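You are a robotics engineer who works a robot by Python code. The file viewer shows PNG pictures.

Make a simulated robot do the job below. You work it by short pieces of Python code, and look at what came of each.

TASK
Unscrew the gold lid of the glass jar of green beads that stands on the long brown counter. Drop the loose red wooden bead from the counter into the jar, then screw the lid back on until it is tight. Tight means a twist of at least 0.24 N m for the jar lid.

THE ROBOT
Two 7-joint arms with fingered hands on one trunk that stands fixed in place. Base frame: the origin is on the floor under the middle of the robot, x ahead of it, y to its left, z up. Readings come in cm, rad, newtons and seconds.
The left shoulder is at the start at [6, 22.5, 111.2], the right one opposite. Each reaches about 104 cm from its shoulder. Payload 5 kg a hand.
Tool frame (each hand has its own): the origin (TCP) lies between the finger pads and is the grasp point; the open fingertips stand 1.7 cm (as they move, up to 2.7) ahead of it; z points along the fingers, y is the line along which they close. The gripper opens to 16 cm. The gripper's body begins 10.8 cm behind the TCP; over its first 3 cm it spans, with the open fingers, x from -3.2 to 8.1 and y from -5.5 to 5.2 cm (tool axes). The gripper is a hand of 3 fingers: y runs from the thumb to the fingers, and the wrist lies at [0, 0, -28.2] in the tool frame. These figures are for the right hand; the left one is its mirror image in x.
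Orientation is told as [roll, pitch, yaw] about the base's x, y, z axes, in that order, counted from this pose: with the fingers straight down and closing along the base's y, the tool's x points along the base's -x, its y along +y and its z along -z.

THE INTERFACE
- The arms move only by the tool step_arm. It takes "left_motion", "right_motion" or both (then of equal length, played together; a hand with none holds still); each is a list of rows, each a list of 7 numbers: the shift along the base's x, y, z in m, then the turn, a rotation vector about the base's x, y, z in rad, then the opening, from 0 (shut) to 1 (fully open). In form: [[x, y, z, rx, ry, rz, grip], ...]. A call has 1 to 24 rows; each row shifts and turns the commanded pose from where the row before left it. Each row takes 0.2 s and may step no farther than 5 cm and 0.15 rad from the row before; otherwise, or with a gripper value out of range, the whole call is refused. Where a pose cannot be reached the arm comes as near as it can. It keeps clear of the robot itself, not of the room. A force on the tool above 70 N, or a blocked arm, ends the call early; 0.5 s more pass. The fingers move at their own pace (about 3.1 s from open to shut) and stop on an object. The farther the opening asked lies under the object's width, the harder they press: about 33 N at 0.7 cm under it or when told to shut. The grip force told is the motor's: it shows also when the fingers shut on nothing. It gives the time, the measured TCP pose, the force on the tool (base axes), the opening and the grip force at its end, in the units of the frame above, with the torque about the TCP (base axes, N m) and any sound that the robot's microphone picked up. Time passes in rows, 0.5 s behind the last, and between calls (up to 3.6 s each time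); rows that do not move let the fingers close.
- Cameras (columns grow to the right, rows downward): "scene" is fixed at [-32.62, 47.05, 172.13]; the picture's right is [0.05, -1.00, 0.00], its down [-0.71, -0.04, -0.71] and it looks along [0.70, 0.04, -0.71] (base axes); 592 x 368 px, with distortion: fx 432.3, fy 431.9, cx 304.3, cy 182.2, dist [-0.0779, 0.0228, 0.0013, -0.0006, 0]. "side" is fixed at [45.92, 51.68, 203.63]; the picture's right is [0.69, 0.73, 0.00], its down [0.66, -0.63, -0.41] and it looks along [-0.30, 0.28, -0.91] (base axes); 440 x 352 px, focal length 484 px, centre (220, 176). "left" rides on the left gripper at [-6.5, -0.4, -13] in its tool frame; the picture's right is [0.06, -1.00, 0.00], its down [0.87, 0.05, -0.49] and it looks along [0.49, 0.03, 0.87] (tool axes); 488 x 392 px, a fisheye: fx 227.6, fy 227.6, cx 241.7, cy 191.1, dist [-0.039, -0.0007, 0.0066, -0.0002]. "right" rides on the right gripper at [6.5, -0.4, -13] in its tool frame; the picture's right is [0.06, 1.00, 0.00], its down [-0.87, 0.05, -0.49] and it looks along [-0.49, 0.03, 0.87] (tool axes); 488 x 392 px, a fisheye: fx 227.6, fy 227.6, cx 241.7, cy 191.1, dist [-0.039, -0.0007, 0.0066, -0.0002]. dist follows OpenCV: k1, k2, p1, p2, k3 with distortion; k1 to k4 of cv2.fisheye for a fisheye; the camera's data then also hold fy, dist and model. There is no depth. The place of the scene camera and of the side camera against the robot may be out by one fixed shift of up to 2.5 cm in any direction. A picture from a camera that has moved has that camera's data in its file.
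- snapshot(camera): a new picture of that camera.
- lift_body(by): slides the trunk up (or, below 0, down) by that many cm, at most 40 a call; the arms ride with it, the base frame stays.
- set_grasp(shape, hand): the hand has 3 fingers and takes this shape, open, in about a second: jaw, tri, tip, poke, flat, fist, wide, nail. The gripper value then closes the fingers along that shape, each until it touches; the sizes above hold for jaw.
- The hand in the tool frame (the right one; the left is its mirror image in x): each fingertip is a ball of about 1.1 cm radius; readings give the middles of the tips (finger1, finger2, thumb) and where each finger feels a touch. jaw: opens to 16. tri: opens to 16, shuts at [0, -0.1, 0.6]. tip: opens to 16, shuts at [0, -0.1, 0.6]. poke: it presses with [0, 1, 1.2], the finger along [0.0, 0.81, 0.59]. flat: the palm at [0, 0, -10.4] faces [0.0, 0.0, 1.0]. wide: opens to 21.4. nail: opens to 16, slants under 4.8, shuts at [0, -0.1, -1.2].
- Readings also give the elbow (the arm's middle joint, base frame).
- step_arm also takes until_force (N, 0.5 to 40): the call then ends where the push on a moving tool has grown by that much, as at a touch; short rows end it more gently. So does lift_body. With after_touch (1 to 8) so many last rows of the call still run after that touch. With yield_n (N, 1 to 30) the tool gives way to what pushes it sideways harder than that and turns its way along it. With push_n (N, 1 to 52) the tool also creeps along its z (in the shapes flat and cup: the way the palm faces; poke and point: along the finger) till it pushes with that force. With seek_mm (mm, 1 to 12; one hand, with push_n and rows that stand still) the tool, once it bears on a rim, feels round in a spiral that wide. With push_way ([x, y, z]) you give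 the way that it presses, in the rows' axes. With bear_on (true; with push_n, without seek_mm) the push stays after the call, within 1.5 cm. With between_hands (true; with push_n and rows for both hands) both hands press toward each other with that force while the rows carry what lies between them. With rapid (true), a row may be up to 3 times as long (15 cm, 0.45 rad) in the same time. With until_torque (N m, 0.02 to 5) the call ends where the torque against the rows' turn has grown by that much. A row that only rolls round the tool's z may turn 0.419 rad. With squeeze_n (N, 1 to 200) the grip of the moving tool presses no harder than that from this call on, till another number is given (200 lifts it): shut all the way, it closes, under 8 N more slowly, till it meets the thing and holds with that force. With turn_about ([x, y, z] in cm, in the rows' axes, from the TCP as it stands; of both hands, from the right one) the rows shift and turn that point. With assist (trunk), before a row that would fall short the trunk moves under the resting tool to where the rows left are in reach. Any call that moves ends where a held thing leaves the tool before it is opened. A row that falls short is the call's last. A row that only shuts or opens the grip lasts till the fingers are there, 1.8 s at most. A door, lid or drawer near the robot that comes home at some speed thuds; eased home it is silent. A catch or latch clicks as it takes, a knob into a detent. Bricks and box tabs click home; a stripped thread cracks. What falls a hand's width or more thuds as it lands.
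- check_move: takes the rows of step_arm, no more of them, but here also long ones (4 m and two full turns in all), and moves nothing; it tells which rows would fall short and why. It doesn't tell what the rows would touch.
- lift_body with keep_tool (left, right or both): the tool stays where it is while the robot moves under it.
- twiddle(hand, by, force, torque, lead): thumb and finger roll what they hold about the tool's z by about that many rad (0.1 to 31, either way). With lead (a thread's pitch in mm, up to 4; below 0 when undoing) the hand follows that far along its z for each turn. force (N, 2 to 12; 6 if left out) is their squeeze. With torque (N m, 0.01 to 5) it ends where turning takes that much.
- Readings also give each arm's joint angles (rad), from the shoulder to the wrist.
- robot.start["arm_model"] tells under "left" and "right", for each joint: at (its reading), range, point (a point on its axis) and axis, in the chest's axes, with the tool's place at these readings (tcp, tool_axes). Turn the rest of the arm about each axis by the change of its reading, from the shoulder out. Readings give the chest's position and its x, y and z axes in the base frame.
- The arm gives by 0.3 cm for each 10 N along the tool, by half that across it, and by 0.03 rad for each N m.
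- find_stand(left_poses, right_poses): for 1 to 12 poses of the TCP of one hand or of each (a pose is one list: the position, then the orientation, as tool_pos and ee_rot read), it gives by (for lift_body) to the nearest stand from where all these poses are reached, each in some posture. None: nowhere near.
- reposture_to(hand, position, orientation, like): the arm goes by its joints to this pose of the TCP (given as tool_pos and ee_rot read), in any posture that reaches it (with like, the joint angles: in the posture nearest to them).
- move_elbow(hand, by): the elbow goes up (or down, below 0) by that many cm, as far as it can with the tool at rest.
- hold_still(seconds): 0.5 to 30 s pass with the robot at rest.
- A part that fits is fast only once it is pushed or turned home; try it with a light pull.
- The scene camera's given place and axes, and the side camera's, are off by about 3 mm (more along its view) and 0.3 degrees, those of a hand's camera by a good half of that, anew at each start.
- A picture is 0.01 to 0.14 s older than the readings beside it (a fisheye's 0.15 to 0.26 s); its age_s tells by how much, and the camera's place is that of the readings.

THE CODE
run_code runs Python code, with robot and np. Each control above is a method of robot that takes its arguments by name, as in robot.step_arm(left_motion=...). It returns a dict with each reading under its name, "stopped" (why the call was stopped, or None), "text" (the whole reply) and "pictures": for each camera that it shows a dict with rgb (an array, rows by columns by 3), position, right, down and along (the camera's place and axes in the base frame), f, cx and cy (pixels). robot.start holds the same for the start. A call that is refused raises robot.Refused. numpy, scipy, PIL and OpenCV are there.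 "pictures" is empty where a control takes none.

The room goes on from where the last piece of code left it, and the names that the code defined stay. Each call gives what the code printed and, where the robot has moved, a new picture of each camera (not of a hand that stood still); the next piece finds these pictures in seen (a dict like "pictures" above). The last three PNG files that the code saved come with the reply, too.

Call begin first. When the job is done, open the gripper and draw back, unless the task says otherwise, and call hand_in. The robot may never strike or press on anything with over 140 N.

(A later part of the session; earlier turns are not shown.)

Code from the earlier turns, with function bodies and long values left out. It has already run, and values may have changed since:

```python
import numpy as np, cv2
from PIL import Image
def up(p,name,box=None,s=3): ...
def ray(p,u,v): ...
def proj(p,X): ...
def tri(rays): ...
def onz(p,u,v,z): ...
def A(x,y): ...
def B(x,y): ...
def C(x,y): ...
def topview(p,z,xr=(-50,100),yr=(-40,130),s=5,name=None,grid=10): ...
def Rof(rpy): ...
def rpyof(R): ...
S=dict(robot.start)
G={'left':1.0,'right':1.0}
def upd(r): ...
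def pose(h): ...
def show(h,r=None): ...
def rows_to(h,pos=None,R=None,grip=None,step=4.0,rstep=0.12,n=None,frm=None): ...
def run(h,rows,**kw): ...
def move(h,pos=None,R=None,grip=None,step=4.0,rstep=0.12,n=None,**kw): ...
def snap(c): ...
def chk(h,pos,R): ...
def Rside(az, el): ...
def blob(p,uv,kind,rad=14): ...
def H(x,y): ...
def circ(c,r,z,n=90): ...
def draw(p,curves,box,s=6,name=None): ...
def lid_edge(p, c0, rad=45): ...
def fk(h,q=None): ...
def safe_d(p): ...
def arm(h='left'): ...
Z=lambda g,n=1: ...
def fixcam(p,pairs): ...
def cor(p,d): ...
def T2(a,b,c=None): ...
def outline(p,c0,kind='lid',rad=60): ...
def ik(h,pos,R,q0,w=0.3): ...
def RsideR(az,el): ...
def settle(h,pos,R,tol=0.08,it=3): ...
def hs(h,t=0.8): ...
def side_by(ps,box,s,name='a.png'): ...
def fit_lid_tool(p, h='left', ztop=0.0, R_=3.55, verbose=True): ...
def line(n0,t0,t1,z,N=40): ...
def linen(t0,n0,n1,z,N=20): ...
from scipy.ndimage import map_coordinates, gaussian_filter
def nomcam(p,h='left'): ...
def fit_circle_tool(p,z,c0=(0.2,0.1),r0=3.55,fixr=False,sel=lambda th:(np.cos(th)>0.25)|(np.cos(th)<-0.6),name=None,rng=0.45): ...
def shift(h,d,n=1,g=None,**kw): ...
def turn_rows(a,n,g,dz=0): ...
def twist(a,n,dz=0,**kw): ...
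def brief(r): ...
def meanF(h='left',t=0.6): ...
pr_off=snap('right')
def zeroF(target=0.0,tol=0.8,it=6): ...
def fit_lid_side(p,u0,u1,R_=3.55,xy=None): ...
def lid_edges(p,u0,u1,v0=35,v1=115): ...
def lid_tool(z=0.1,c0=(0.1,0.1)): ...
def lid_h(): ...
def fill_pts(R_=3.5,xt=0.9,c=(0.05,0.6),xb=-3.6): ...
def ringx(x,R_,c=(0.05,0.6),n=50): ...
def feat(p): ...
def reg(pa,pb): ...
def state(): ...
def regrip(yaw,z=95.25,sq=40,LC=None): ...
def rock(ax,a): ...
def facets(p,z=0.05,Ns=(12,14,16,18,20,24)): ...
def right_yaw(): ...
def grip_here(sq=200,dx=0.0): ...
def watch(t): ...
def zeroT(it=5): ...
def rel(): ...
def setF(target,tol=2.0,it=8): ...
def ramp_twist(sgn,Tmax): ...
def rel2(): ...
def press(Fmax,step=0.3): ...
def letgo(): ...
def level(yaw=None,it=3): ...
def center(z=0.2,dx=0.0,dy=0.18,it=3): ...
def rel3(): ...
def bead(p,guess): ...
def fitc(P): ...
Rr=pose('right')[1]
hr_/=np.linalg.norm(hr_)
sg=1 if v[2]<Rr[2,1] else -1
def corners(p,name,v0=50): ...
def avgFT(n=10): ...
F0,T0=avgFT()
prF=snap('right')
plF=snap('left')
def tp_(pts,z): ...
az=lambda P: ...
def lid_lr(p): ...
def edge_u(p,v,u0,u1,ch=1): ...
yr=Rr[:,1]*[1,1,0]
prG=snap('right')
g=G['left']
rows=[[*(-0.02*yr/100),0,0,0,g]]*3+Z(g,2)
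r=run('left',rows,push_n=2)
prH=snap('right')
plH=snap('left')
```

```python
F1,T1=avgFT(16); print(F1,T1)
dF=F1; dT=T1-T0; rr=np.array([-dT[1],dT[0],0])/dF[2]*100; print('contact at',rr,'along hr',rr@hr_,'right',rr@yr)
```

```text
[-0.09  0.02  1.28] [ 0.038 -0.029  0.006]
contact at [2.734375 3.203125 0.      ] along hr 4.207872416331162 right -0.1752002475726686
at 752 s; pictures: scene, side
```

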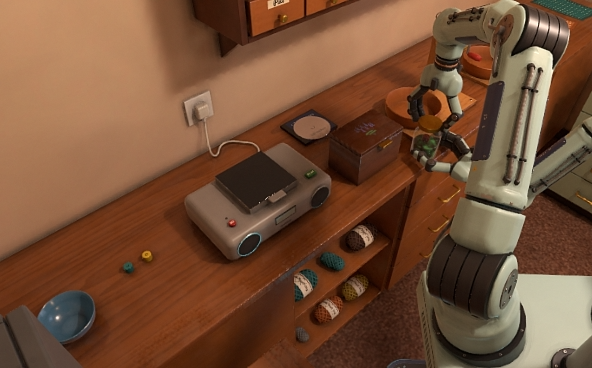

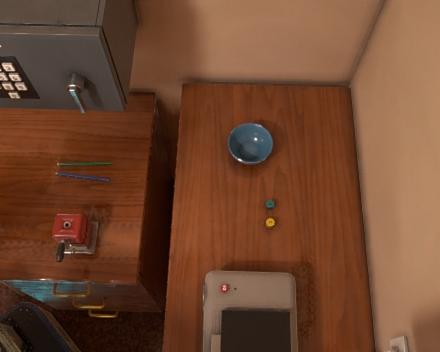

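```python
rows=[[*((0.03*hr_-0.005*yr)/100),0,0,0,g]]*6+Z(g,2)
r=run('left',rows,push_n=1.5); brief(r); hs('left',0.8)
prH=snap('right'); plH=snap('left'); up(prH,'r.png',(170,20,330,130),7); corners(prH,'r2.png',55); print(reg(pr_off,prH))
print(fit_circle_tool(plH,0.6,c0=(0.1,0.15),rng=0.5)[0])
F1,T1=avgFT(10); print(F1,T1)
dF=F1; dT=T1-T0; rr=np.array([-dT[1],dT[0],0])/dF[2]*100; print('contact at',rr,'along hr',rr@hr_,'right',rr@yr)
```

```text
yaw -0.725 z 96.39 q7 0.37 LF [0.2, 0.1, 1.2] LT [0.0, 0.02, -0.03] RF [0.8, 0.5, 1.0] RT [-0.04, -0.01, -0.04] w 6.42 8.42 None []
left t 754.6 pos [67.24, 16.71, 96.39] rot [-0.001, -0.002, -0.725] F [-1.0, 0.3, 1.0] T [-0.03, 0.02, -0.01] w 6.42 gf 5.8 stop None
   meanF [-0.18, 0.05, 1.08] tips [[-1.45, 4.26, 0.56], [1.54, 4.34, 0.64], [-0.01, -4.46, 0.45]] touch [[-1.19, 3.39, 0.57], [1.34, 3.34, 0.63], [0.04, -3.41, 0.53]]
spin 0.018 ty -0.019 tz 0.024 shift [ 0.06 -0.15 -0.14]
[0.136 0.119 3.57 ]
[-0.15  0.27  1.27] [-0.013 -0.002 -0.004]
contact at [ 0.62992126 -0.78740157  0.        ] along hr -0.14856993079244354 right 0.9973426478198207
at 760 s; pictures: scene, side, r.png, r2.png
```

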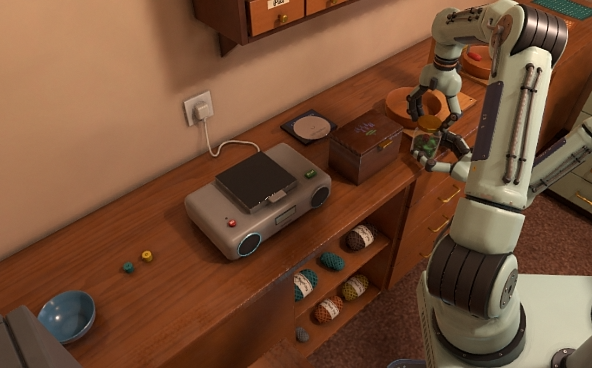

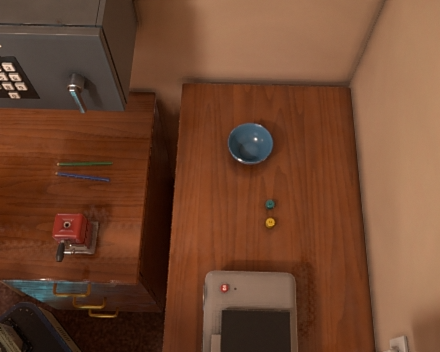

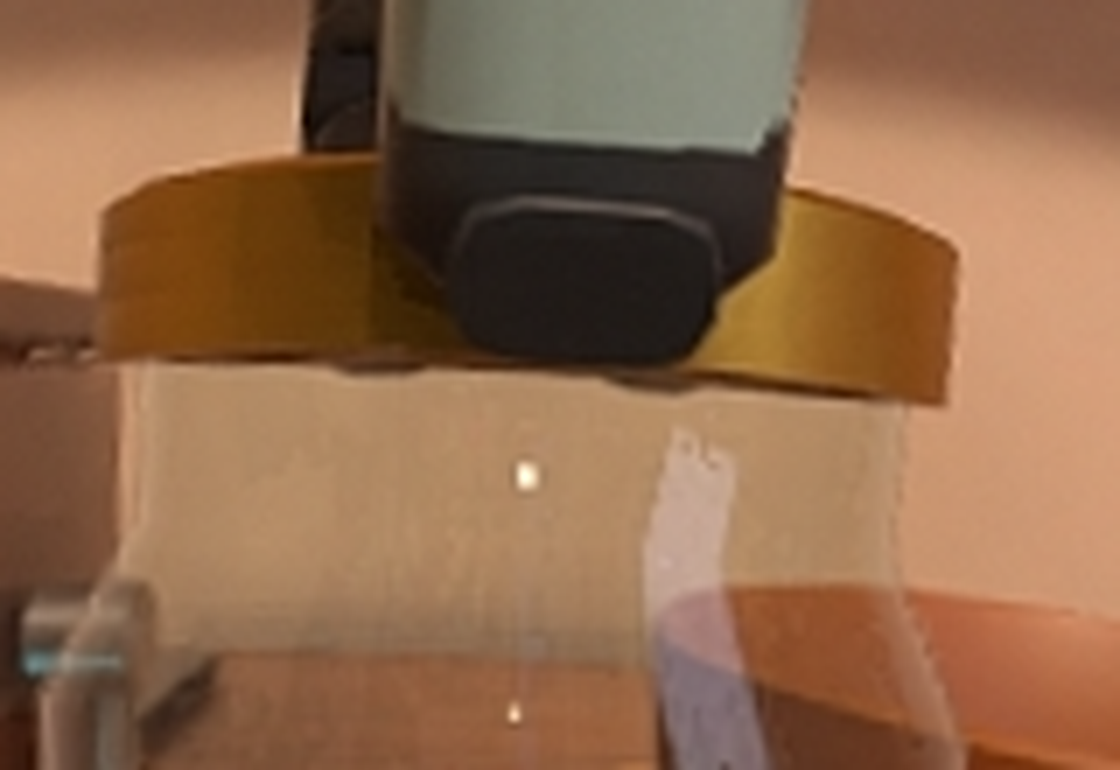

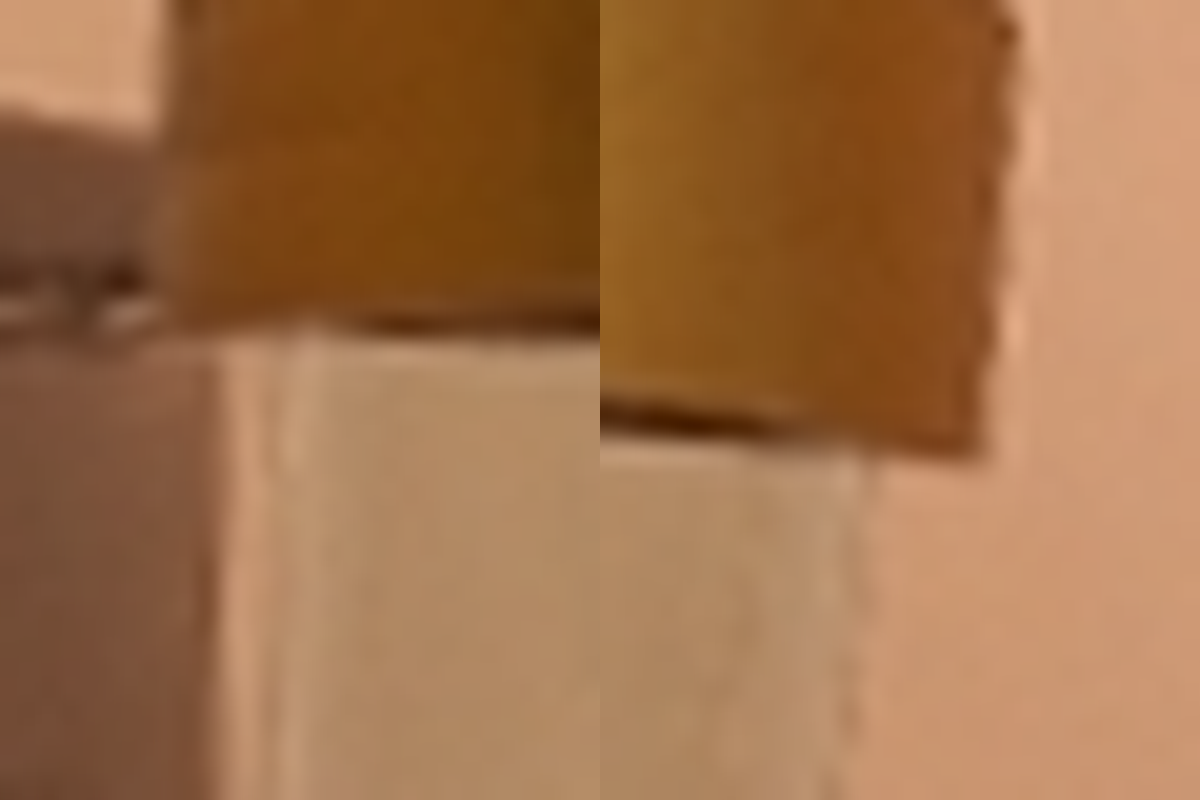

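```python
def jar_y(p,ztcp):
    q=nomcam(p); z=ztcp-92.3
    f=gaussian_filter(p['rgb'][...,2].astype(float),0.6)
    out=[]
    for sgn in (1,-1):
        ys=[]
        for x in np.linspace(-2.2,-1.3,7):
            y0=np.sqrt(3.87**2-(x+0.1)**2)
            yy=y0+np.linspace(-0.35,0.55,46)
            X=np.stack([np.full(46,x),sgn*yy+0.1,np.full(46,z)],1); uv=proj(q,X)
            v=map_coordinates(f,[uv[:,1],uv[:,0]],order=3); gg=-np.gradient(v); ys.append(X[np.argmax(gg),1])
        out.append(ys)
    out=np.array(out); return np.median(out.mean(0)).round(3),np.median(out[0]-out[1]).round(2)
print('F',jar_y(plF,96.94),'H',jar_y(plH,96.39))
def meas(show_=True):
    pr_=snap('right'); pl_=snap('left'); z=S['left_tool_pos'][2]
    v=int(round(63-(z-96.39)*17))
    a,b=edge_u(pr_,v-3,172,190),edge_u(pr_,v+6,298,314)
    c=fit_circle_tool(pl_,0.6,c0=(0.1,0.15),rng=0.5)[0]; jy=jar_y(pl_,z)
    lat=((a+b)/2-244.45-0.06*(74.5-(v+1.5)))*13.5/235
    if show_: print('z',z,'lid L/R',a,b,'w %.1f'%(b-a),'lat %.3f'%lat,'lid',c,'jar y',jy,'depth %.3f'%(c[1]-jy[0]))
    return lat,c[1]-jy[0]
meas()
shift('left',[0,0,0.15]-0.15*hr_,2); hs('left',0.6); meas()
up(snap('left'),'l.png',(170,90,320,230),7)
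```

```text
F (np.float64(0.13), np.float64(7.08)) H (np.float64(-0.15), np.float64(6.96))
z 96.39 lid L/R 184.05 305.95 w 121.9 lat -0.003 lid [0.135 0.119 3.57 ] jar y (np.float64(-0.12), np.float64(6.96)) depth 0.239
left t 761.0 pos [67.13, 16.66, 96.58] rot [-0.001, -0.002, -0.723] F [0.4, 0.3, 0.3] T [0.02, 0.01, -0.01] w 6.42 gf 5.8 stop None
   meanF [-0.01, -0.1, -0.34] tips [[-1.45, 4.26, 0.56], [1.54, 4.34, 0.64], [-0.01, -4.46, 0.45]] touch [[-1.22, 3.44, 0.62], [1.33, 3.42, 0.61], [0.1, -3.38, 0.52]]
z 96.58 lid L/R 182.95 306.6 w 123.7 lat -0.026 lid [0.117 0.108 3.554] jar y (np.float64(0.02), np.float64(7.04)) depth 0.088
at 761 s; pictures: scene, side, l.png
```

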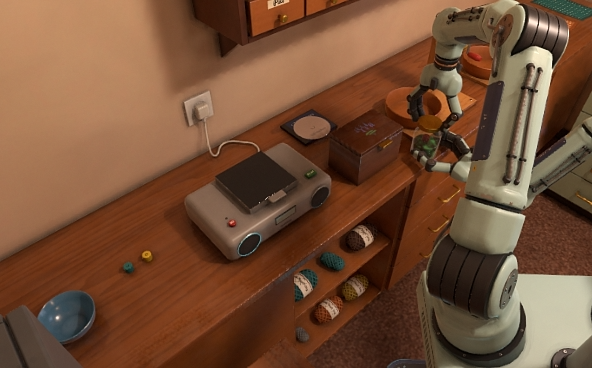

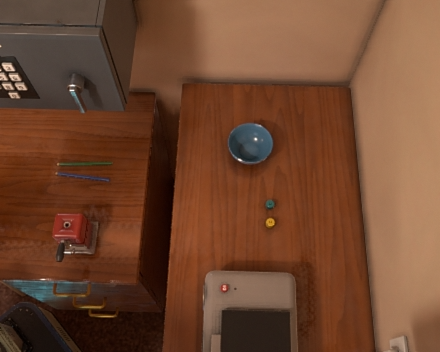

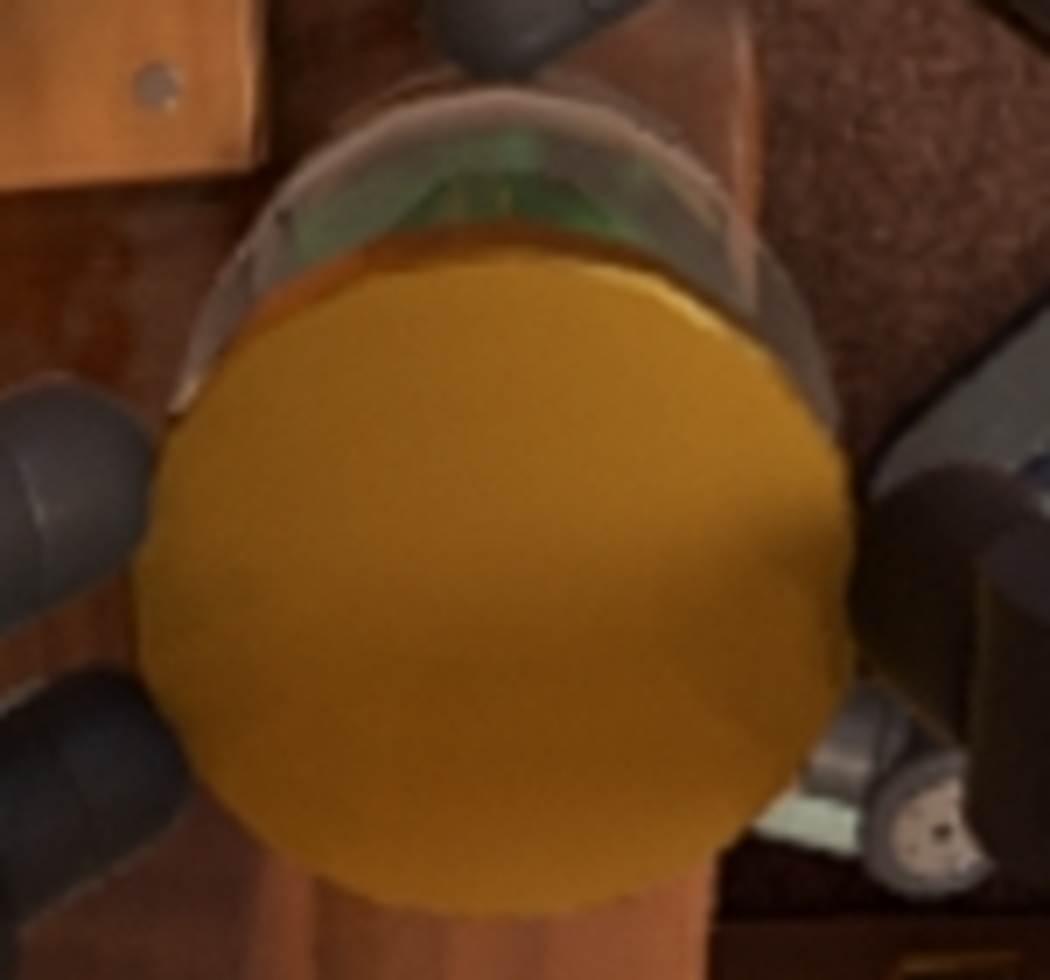

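```python
shift('left',0.02*yr-0.03*hr_,1); hs('left',0.5); meas()
r=shift('left',[0,0,-0.4],4,until_force=1.5); brief(r)
r=run('left',Z(g,3),push_n=1.5); brief(r); meas()
z0=S['left_tool_pos'][2]
CL=np.array([0.0,0.14,0.0])
if z0>96.2:
  for i in range(6):
    r=twist(-0.1,4,push_n=1.5); brief(r)
    if S['left_tool_pos'][2]<96.15 or r['stopped']: break
hs('left',0.8); meas()
prH=snap('right'); up(prH,'r.png',(170,20,330,130),7); print(reg(pr_off,prH))
```

```text
left t 762.0 pos [67.2, 16.61, 96.63] rot [-0.003, -0.001, -0.725] F [-0.3, 0.3, -0.2] T [-0.04, 0.0, -0.01] w 6.42 gf 6.0 stop None
   meanF [-0.14, 0.47, 0.14] tips [[-1.45, 4.26, 0.56], [1.54, 4.34, 0.64], [-0.01, -4.46, 0.45]] touch [[-1.18, 3.43, 0.6], [1.43, 3.36, 0.55], [0.06, -3.44, 0.47]]
z 96.63 lid L/R 184.25 308.35 w 124.1 lat 0.058 lid [0.12  0.105 3.554] jar y (np.float64(0.07), np.float64(6.94)) depth 0.035
yaw -0.725 z 96.52 q7 0.38 LF [0.3, -0.3, 0.5] LT [0.05, 0.02, -0.03] RF [0.1, 0.2, 0.4] RT [0.01, -0.01, -0.06] w 6.42 8.42 stopped in row 4 (left hand): the force on the tool changed by as much as was asked; the commanded pose now lies on the row's line, as far along as the tool got []
yaw -0.725 z 96.52 q7 0.38 LF [0.5, -0.1, 0.9] LT [0.05, 0.0, 0.02] RF [0.2, 0.3, -0.5] RT [-0.05, -0.02, -0.01] w 6.42 8.42 None []
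z 96.52 lid L/R 184.75 308.75 w 124.0 lat 0.091 lid [0.148 0.118 3.588] jar y (np.float64(0.06), np.float64(6.94)) depth 0.058
yaw -0.819 z 96.53 q7 0.30 LF [0.6, -1.1, 0.3] LT [0.05, -0.04, -0.01] RF [0.1, 0.0, -0.4] RT [0.02, -0.03, -0.02] w 6.42 8.42 None []
yaw -0.921 z 96.49 q7 0.22 LF [0.5, -1.6, 1.9] LT [0.01, -0.04, 0.02] RF [-0.9, -0.2, 0.5] RT [-0.01, -0.01, -0.02] w 6.42 8.42 None []
yaw -1.017 z 96.52 q7 0.14 LF [0.4, -0.7, 1.3] LT [-0.01, -0.01, 0.04] RF [0.1, 0.9, 1.2] RT [-0.01, 0.0, 0.05] w 6.42 8.42 None []
yaw -1.124 z 96.50 q7 0.05 LF [0.2, -0.2, 1.7] LT [0.01, -0.02, -0.01] RF [0.0, -1.0, -0.1] RT [0.01, -0.04, 0.01] w 6.42 8.42 None []
yaw -1.216 z 96.50 q7 -0.02 LF [0.3, 0.0, 0.3] LT [0.02, 0.01, -0.03] RF [0.1, -0.1, 0.5] RT [0.01, 0.01, -0.02] w 6.42 8.42 None []
yaw -1.319 z 96.33 q7 -0.10 LF [-0.5, 0.6, 2.3] LT [-0.01, 0.01, -0.03] RF [-0.3, 0.3, -0.4] RT [-0.01, -0.02, -0.01] w 6.42 8.42 None []
left t 771.9 pos [67.18, 16.65, 96.33] rot [-0.003, -0.007, -1.317] F [0.0, -0.6, 1.8] T [-0.04, 0.02, -0.01] w 6.42 gf 6.8 stop None
   meanF [0.09, -0.28, 1.4] tips [[-1.45, 4.26, 0.56], [1.54, 4.34, 0.64], [-0.01, -4.46, 0.45]] touch [[-1.13, 3.43, 0.58], [1.35, 3.45, 0.52], [0.02, -3.42, 0.55]]
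z 96.33 lid L/R 190.45 309.5 w 119.1 lat 0.286 lid [0.141 0.136 3.593] jar y (np.float64(-0.06), np.float64(6.46)) depth 0.196
spin -0.022 ty -0.019 tz 0.016 shift [ 0.09 -0.3  -0.18]
at 772 s; pictures: scene, left, side, r.png
```

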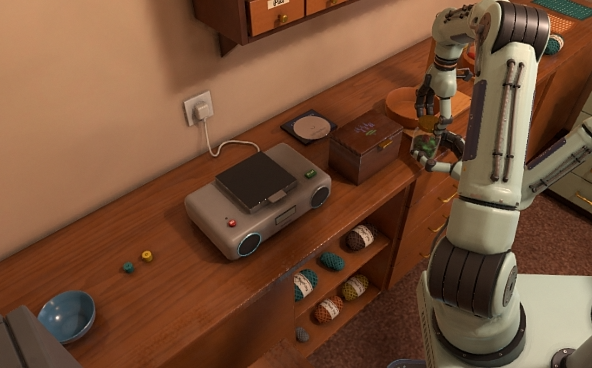

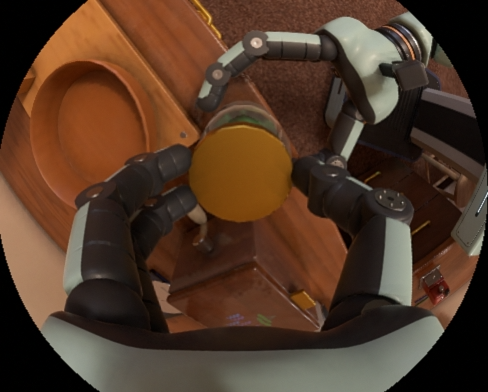

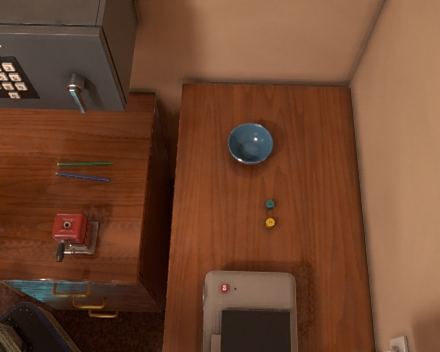

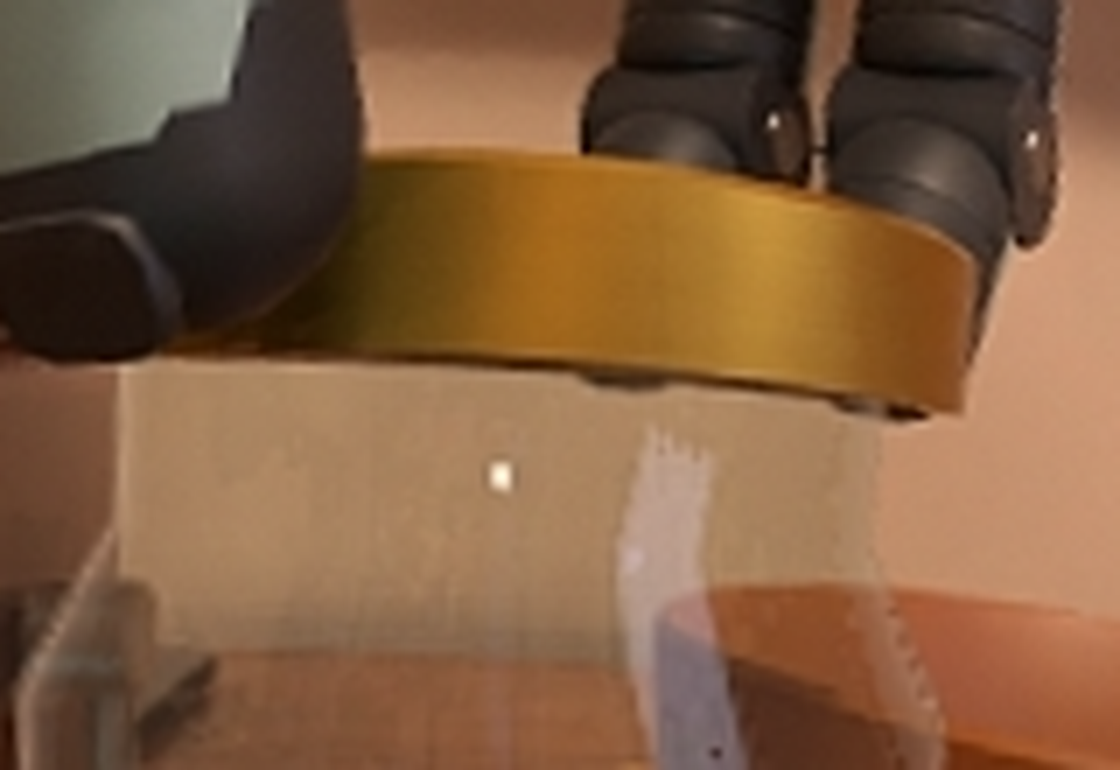

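```python
shift('left',[0,0,0.5],2)
run('left',Z(0.3,2),squeeze_n=11)
r=twist(0.59,6); hs('left',0.6); level(); hs('left',0.6)
import re
def jar_shift(p):
    s=reg(pr_off,p); return np.array([float(x) for x in re.findall(r'-?\d+\.?\d*',s.split('shift')[1])])
def meas(show_=True):
    global prM,plM
    prM=snap('right'); plM=snap('left'); z=S['left_tool_pos'][2]
    v=int(round(63-(z-96.39)*17))
    a,b=edge_u(prM,v-3,168,192),edge_u(prM,v+6,294,316)
    c=fit_circle_tool(plM,0.5,c0=(0.1,0.15),rng=0.5)[0]; jy=jar_y(plM,z); js=jar_shift(prM)
    lat=((a+b)/2-244.45-0.06*(74.5-(v+1.5)))*13.5/235-(js[1]+0.15)
    if show_: print('z',z,'lid L/R',a,b,'w %.1f'%(b-a),'lat %.3f'%lat,'lid',c,'jar y',jy,'depth %.3f'%(c[1]-jy[0]),'jar shift',js)
    return lat,c[1]-jy[0]
meas(); up(prM,'r.png',(170,20,330,130),7); corners(prM,'r2.png',50)
```

```text
left t 775.4 pos [67.18, 16.44, 96.87] rot [-0.005, -0.007, -0.733] F [-0.2, 1.1, 0.1] T [-0.01, -0.01, 0.01] w 6.23 gf 11.2 stop None
   meanF [-0.42, -0.22, -0.05] tips [[-1.51, 4.16, 0.6], [1.48, 4.2, 0.68], [0.05, -4.37, 0.45]] touch [[-1.19, 3.28, 0.62], [1.4, 3.43, 0.56], [0.07, -3.52, 0.45]]
left t 776.0 pos [67.13, 16.69, 96.87] rot [0.001, 0.0, -0.735] F [-0.3, 0.0, -0.6] T [-0.03, 0.04, -0.01] w 6.23 gf 10.8 stop None
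left t 776.6 pos [67.13, 16.73, 96.85] rot [0.001, 0.0, -0.735] F [0.2, 0.2, -0.4] T [-0.02, 0.04, 0.0] w 6.23 gf 11.7 stop None
   meanF [-0.19, -0.39, 0.12] tips [[-1.51, 4.16, 0.6], [1.48, 4.2, 0.68], [0.05, -4.37, 0.45]] touch [[-1.17, 3.32, 0.6], [1.42, 3.42, 0.57], [0.14, -3.51, 0.56]]
z 96.85 lid L/R 183.95 308.9 w 124.9 lat 0.221 lid [0.081 0.045 3.51 ] jar y (np.float64(0.02), np.float64(6.78)) depth 0.025 jar shift [ 0.07 -0.32 -0.16]
at 777 s; pictures: scene, left, side, r.png, r2.png
```

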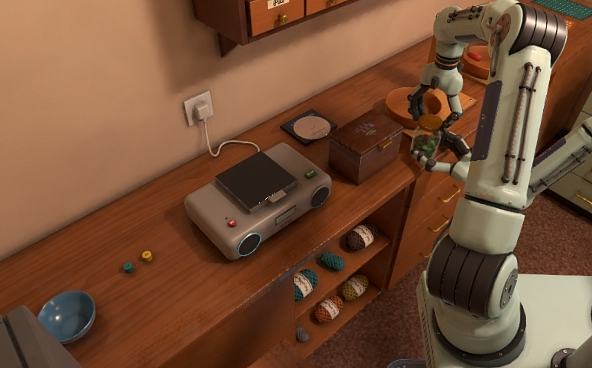

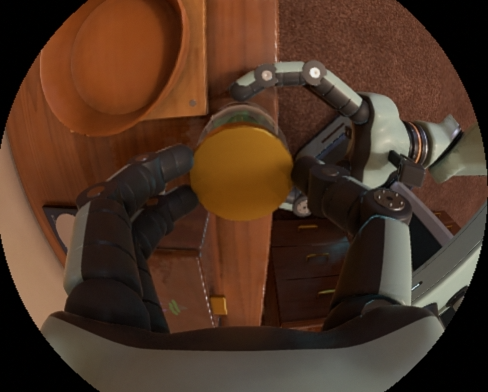

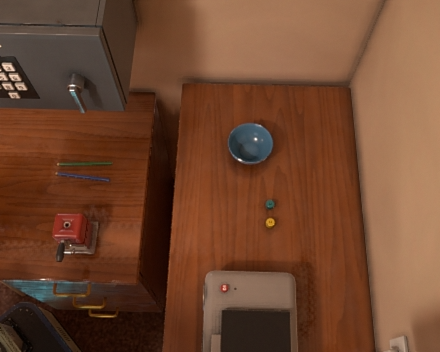

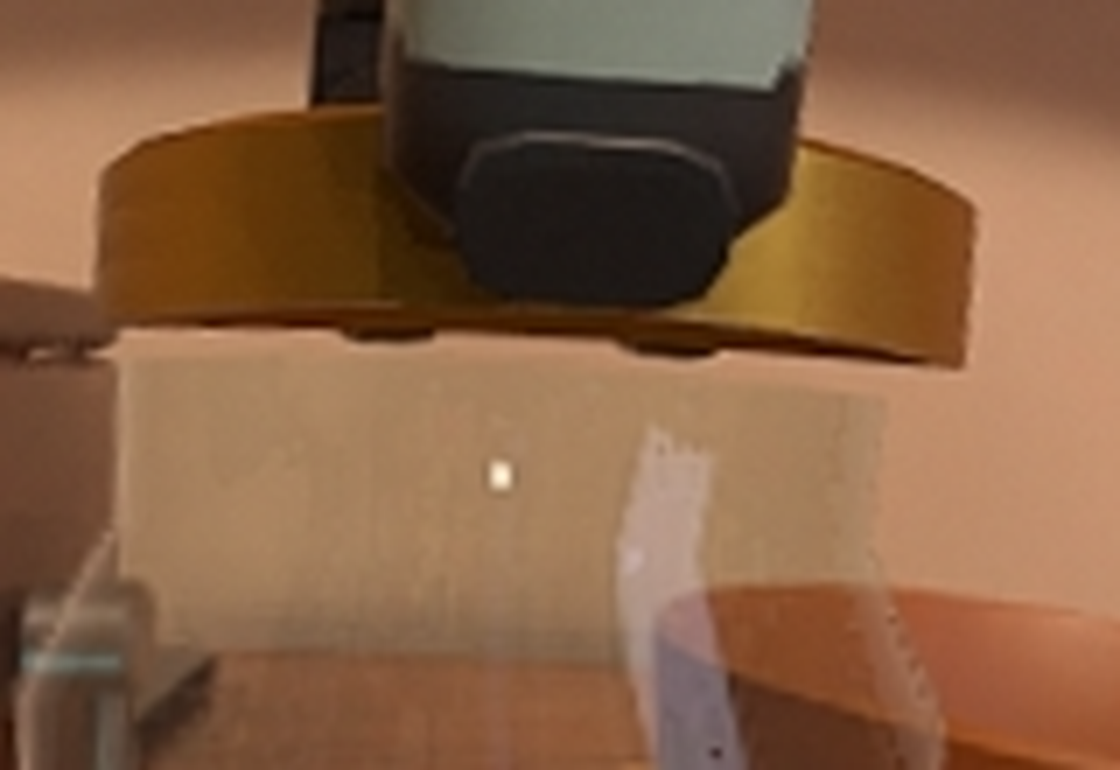

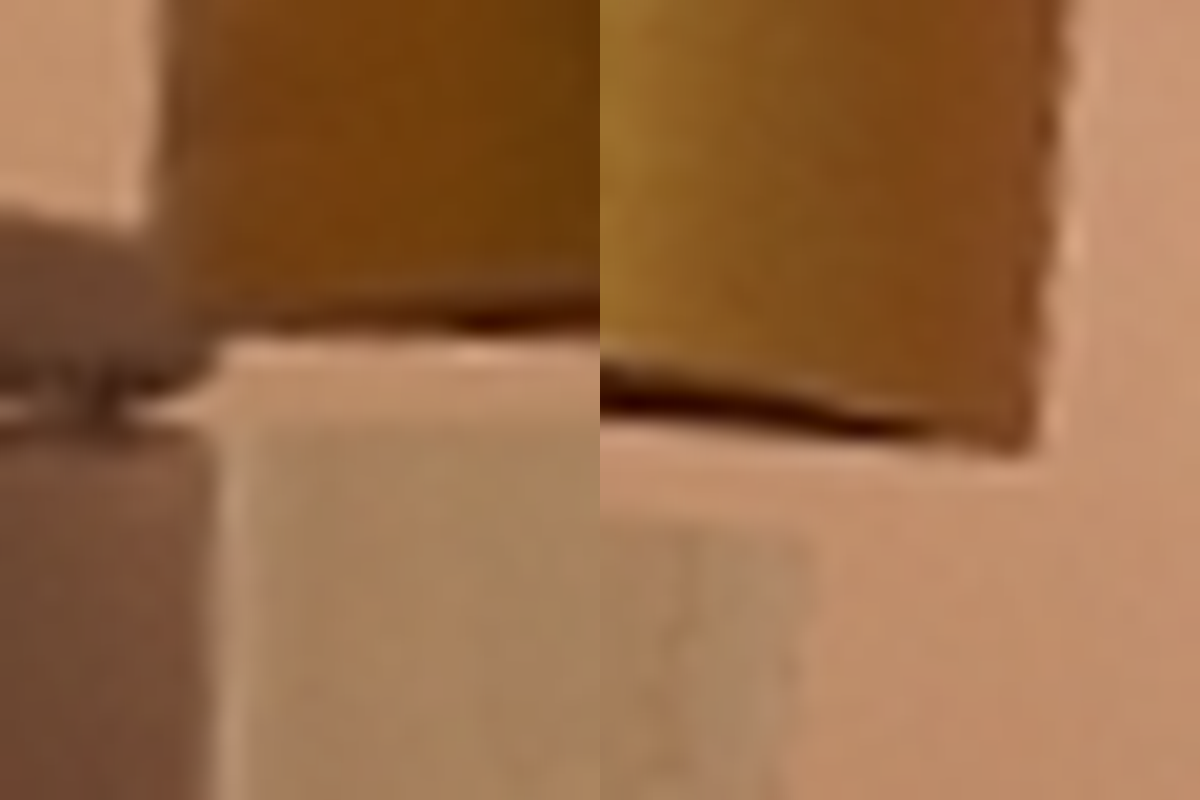

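```python
Rt=pose('left')[1]; PB=np.array([0,0.08,2.0])
run('left',[[0,0,0,*(sg*0.025*hr_),g]]*2+Z(g,1),turn_about=[float(x) for x in Rt@PB])
r=shift('left',[0,0,-0.6],6,until_force=1.5); brief(r)
r=run('left',Z(g,2),push_n=1.5); brief(r)
seq=[snap('right')]
for i in range(3):
    rows=[[*((-0.03*yr)/100),0,0,0,g]]*4+Z(g,1)
    r=run('left',rows,push_n=1.5); brief(r); seq.append(snap('right')); print(jar_shift(seq[-1]))
    if S['left_tool_pos'][2]<96.05: break
def stack(ps,box,s,name):
    ims=[Image.fromarray(p['rgb']).crop(box) for p in ps]; ims=[i.resize((i.width*s,i.height*s),Image.LANCZOS) for i in ims]
    o=Image.new('RGB',(ims[0].width,sum(i.height for i in ims)))
    for k,i in enumerate(ims): o.paste(i,(0,k*i.height))
    o.save(name)
stack(seq,(170,50,330,100),7,'r.png')
```

```text
yaw -0.734 z 96.45 q7 0.38 LF [-0.1, -0.2, 1.0] LT [-0.06, 0.06, 0.01] RF [0.7, 0.4, 0.1] RT [-0.02, -0.01, 0.02] w 6.23 8.42 stopped in row 6 (left hand): the force on the tool changed by as much as was asked; the commanded pose now lies on the row's line, as far along as the tool got []
yaw -0.734 z 96.45 q7 0.38 LF [-0.4, -0.4, 0.6] LT [-0.01, 0.03, -0.01] RF [0.1, -0.3, -0.7] RT [0.02, 0.01, 0.0] w 6.23 8.42 None []
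yaw -0.734 z 96.41 q7 0.39 LF [-0.1, -1.2, 1.1] LT [-0.02, 0.05, -0.02] RF [0.9, 0.0, -0.8] RT [-0.03, -0.05, -0.01] w 6.23 8.42 None []
[ 0.06 -0.31 -0.16]
yaw -0.736 z 96.36 q7 0.39 LF [0.4, -1.1, 2.7] LT [-0.03, 0.02, 0.02] RF [-0.1, 0.0, -0.6] RT [0.01, -0.02, -0.01] w 6.22 8.42 None []
[ 0.06 -0.37 -0.15]
yaw -0.736 z 96.39 q7 0.38 LF [0.0, -2.1, 1.6] LT [-0.06, 0.03, 0.06] RF [0.2, -0.2, 0.1] RT [-0.01, 0.03, 0.01] w 6.22 8.42 None []
[ 0.07 -0.4  -0.15]
at 784 s; pictures: scene, left, side, r.png
```

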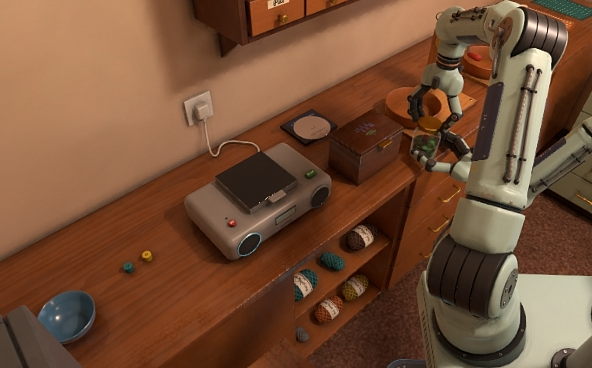

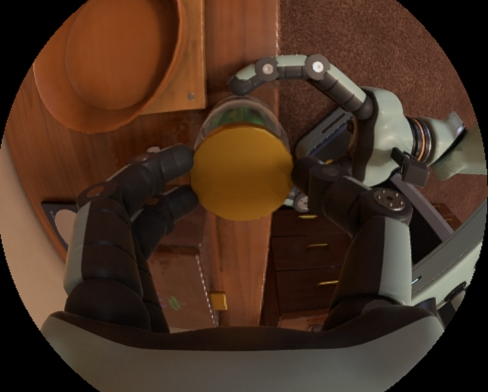

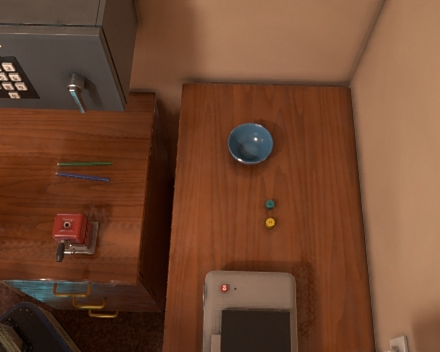

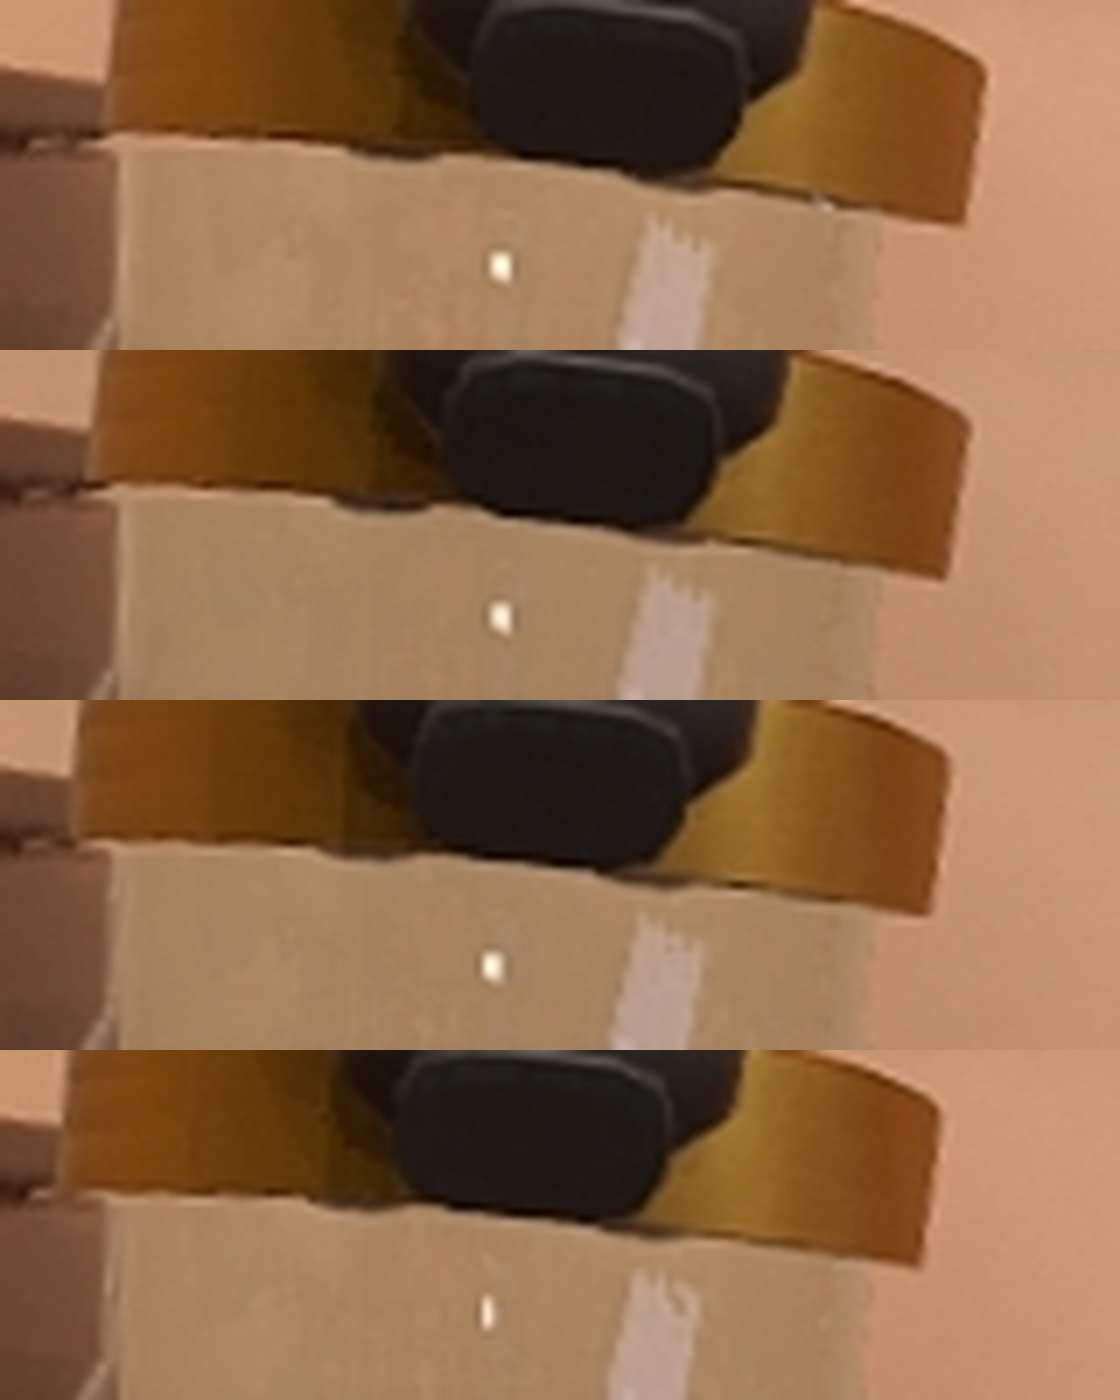

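```python
Rt=pose('left')[1]
seq=[snap('right')]
for i in range(3):
    r=run('left',[[0,0,0,*(-sg*0.0055*hr_),g]]*3+Z(g,1),turn_about=[float(x) for x in Rt@PB],push_n=3); brief(r); seq.append(snap('right')); print(jar_shift(seq[-1]))
stack(seq,(170,50,330,100),7,'r.png'); hs('left',0.8); print(lid_tool(0.5,(0.1,0.1)))
```

```text
yaw -0.729 z 96.16 q7 0.39 LF [-1.0, -1.0, 0.4] LT [0.02, 0.01, 0.03] RF [0.5, -0.5, -1.2] RT [-0.03, 0.04, 0.0] w 6.22 8.42 None []
[ 0.08 -0.41 -0.15]
yaw -0.732 z 95.79 q7 0.39 LF [-1.6, 0.1, 0.4] LT [0.02, 0.0, 0.0] RF [-0.2, -0.3, 0.0] RT [-0.02, 0.0, -0.01] w 6.21 8.42 None []
[ 0.07 -0.45 -0.08]
yaw -0.732 z 95.74 q7 0.39 LF [-0.3, 1.2, 3.1] LT [-0.04, 0.07, -0.02] RF [0.6, -0.6, -0.2] RT [0.0, 0.03, 0.02] w 6.21 8.42 None []
[ 0.06 -0.43 -0.06]
left t 787.7 pos [66.91, 16.83, 95.7] rot [0.004, -0.004, -0.732] F [-1.3, 0.3, 3.3] T [0.0, 0.04, -0.03] w 6.21 gf 10.8 stop None
   meanF [-1.16, 0.32, 2.93] tips [[-1.48, 4.11, 0.56], [1.48, 4.2, 0.68], [0.05, -4.37, 0.45]] touch [[-1.26, 3.29, 0.58], [1.43, 3.39, 0.57], [0.04, -3.51, 0.52]]
[0.125 0.035 3.531]
at 788 s; pictures: scene, left, side, r.png
```

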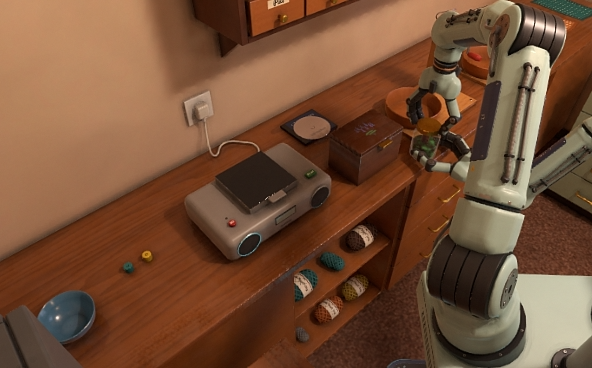

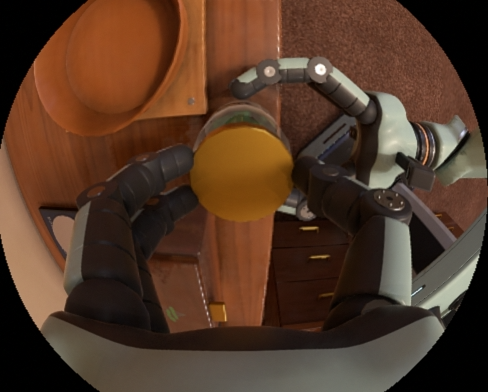

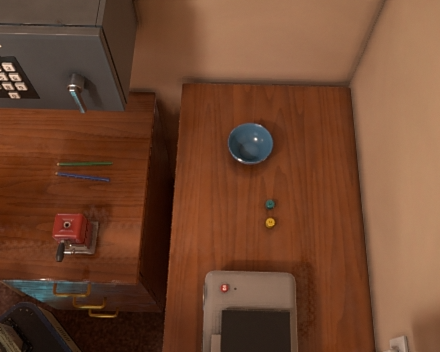

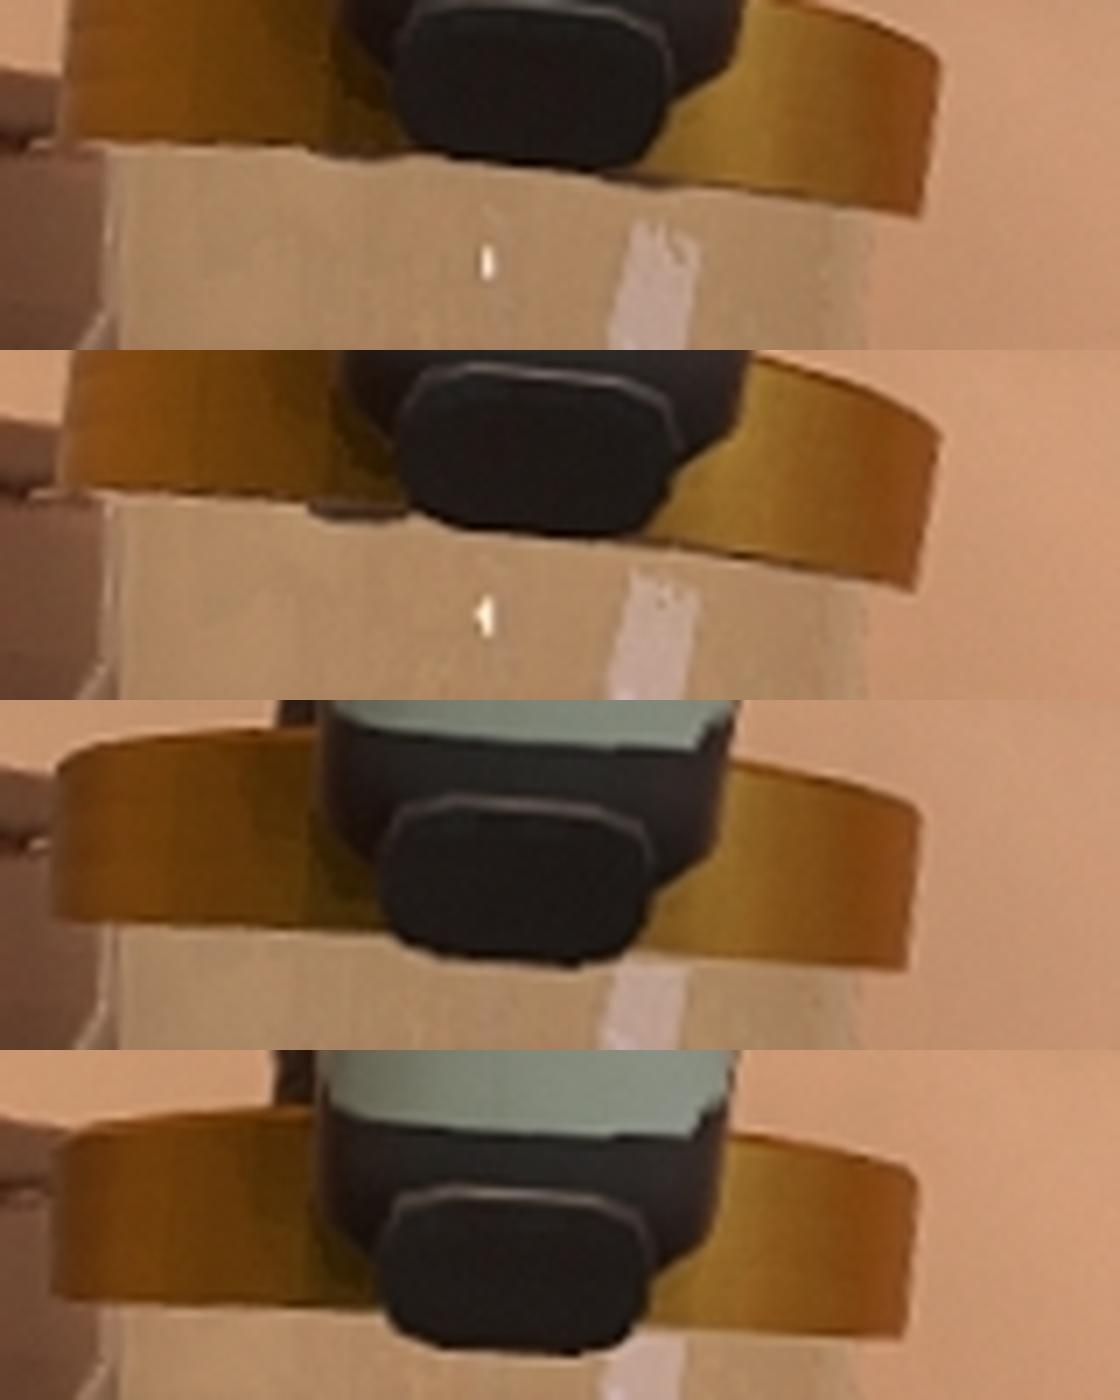

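```python
r=run('left',Z(g,4),push_n=4); brief(r)
run('left',Z(0.3,1),squeeze_n=5); run('left',Z(0.44,1)+Z(0.56,1)); hs('both',0.8)
prI=snap('right'); print(jar_shift(prI))
CL=np.array([0,0.18,0.])
r=twist(1.58,5); level(); hs('left',0.6)
prJ=snap('right'); print(fit_lid_side(prJ,195,292),reg(pr_off,prJ))
stack([prI,prJ],(165,35,325,110),7,'r.png')
pl=snap('left')
for z in (0.3,0.5,0.7): print(z,fit_circle_tool(pl,z,c0=(0.1,0.15),rng=0.5)[0])
```

```text
yaw -0.732 z 95.67 q7 0.39 LF [-1.4, -0.2, 4.6] LT [-0.03, 0.07, -0.02] RF [-0.9, 0.6, 0.4] RT [-0.01, 0.0, 0.02] w 6.25 8.42 None []
left t 792.4 pos [66.92, 16.83, 95.65] rot [0.004, -0.004, -0.732] F [0.0, 0.2, 0.3] T [0.0, -0.05, 0.0] w 8.87 gf 0.0 stop None
   meanF [0.24, 0.23, -0.28] tips [[-1.5, 5.49, 0.68], [1.47, 5.53, 0.62], [-0.06, -5.58, 0.47]] touch None
right t 792.4 pos [66.64, 16.09, 87.86] rot [-0.903, 1.562, 3.059] F [0.5, -0.3, 0.2] T [0.0, -0.03, 0.0] w 8.42 gf 0.1 stop None
   meanF [-0.03, -0.02, 0.03] tips [[1.51, 5.25, 0.58], [-1.46, 5.27, 0.63], [-0.05, -5.42, 0.53]] touch None
[ 0.09 -0.43 -0.09]
left t 794.9 pos [67.27, 16.95, 95.57] rot [0.001, 0.002, 0.85] F [-0.3, 0.9, -0.6] T [-0.01, -0.03, 0.03] w 8.88 gf 0.0 stop None
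left t 795.5 pos [67.26, 16.93, 95.56] rot [0.001, 0.002, 0.852] F [0.4, 0.5, -0.4] T [0.0, -0.02, -0.01] w 8.88 gf 0.0 stop None
   meanF [-0.01, 0.05, 0.1] tips [[-1.5, 5.49, 0.68], [1.47, 5.53, 0.62], [-0.06, -5.58, 0.47]] touch None
(array([ 7.369, -0.305,  0.6  , -0.01 , -0.012,  1.367]), np.float64(0.23)) spin -0.055 ty -0.021 tz 0.014 shift [ 0.12 -0.42 -0.12]
0.3 [0.198 0.3   3.528]
0.5 [0.3   0.311 3.582]
0.7 [0.401 0.321 3.635]
at 796 s; pictures: scene, left, side, r.png
```

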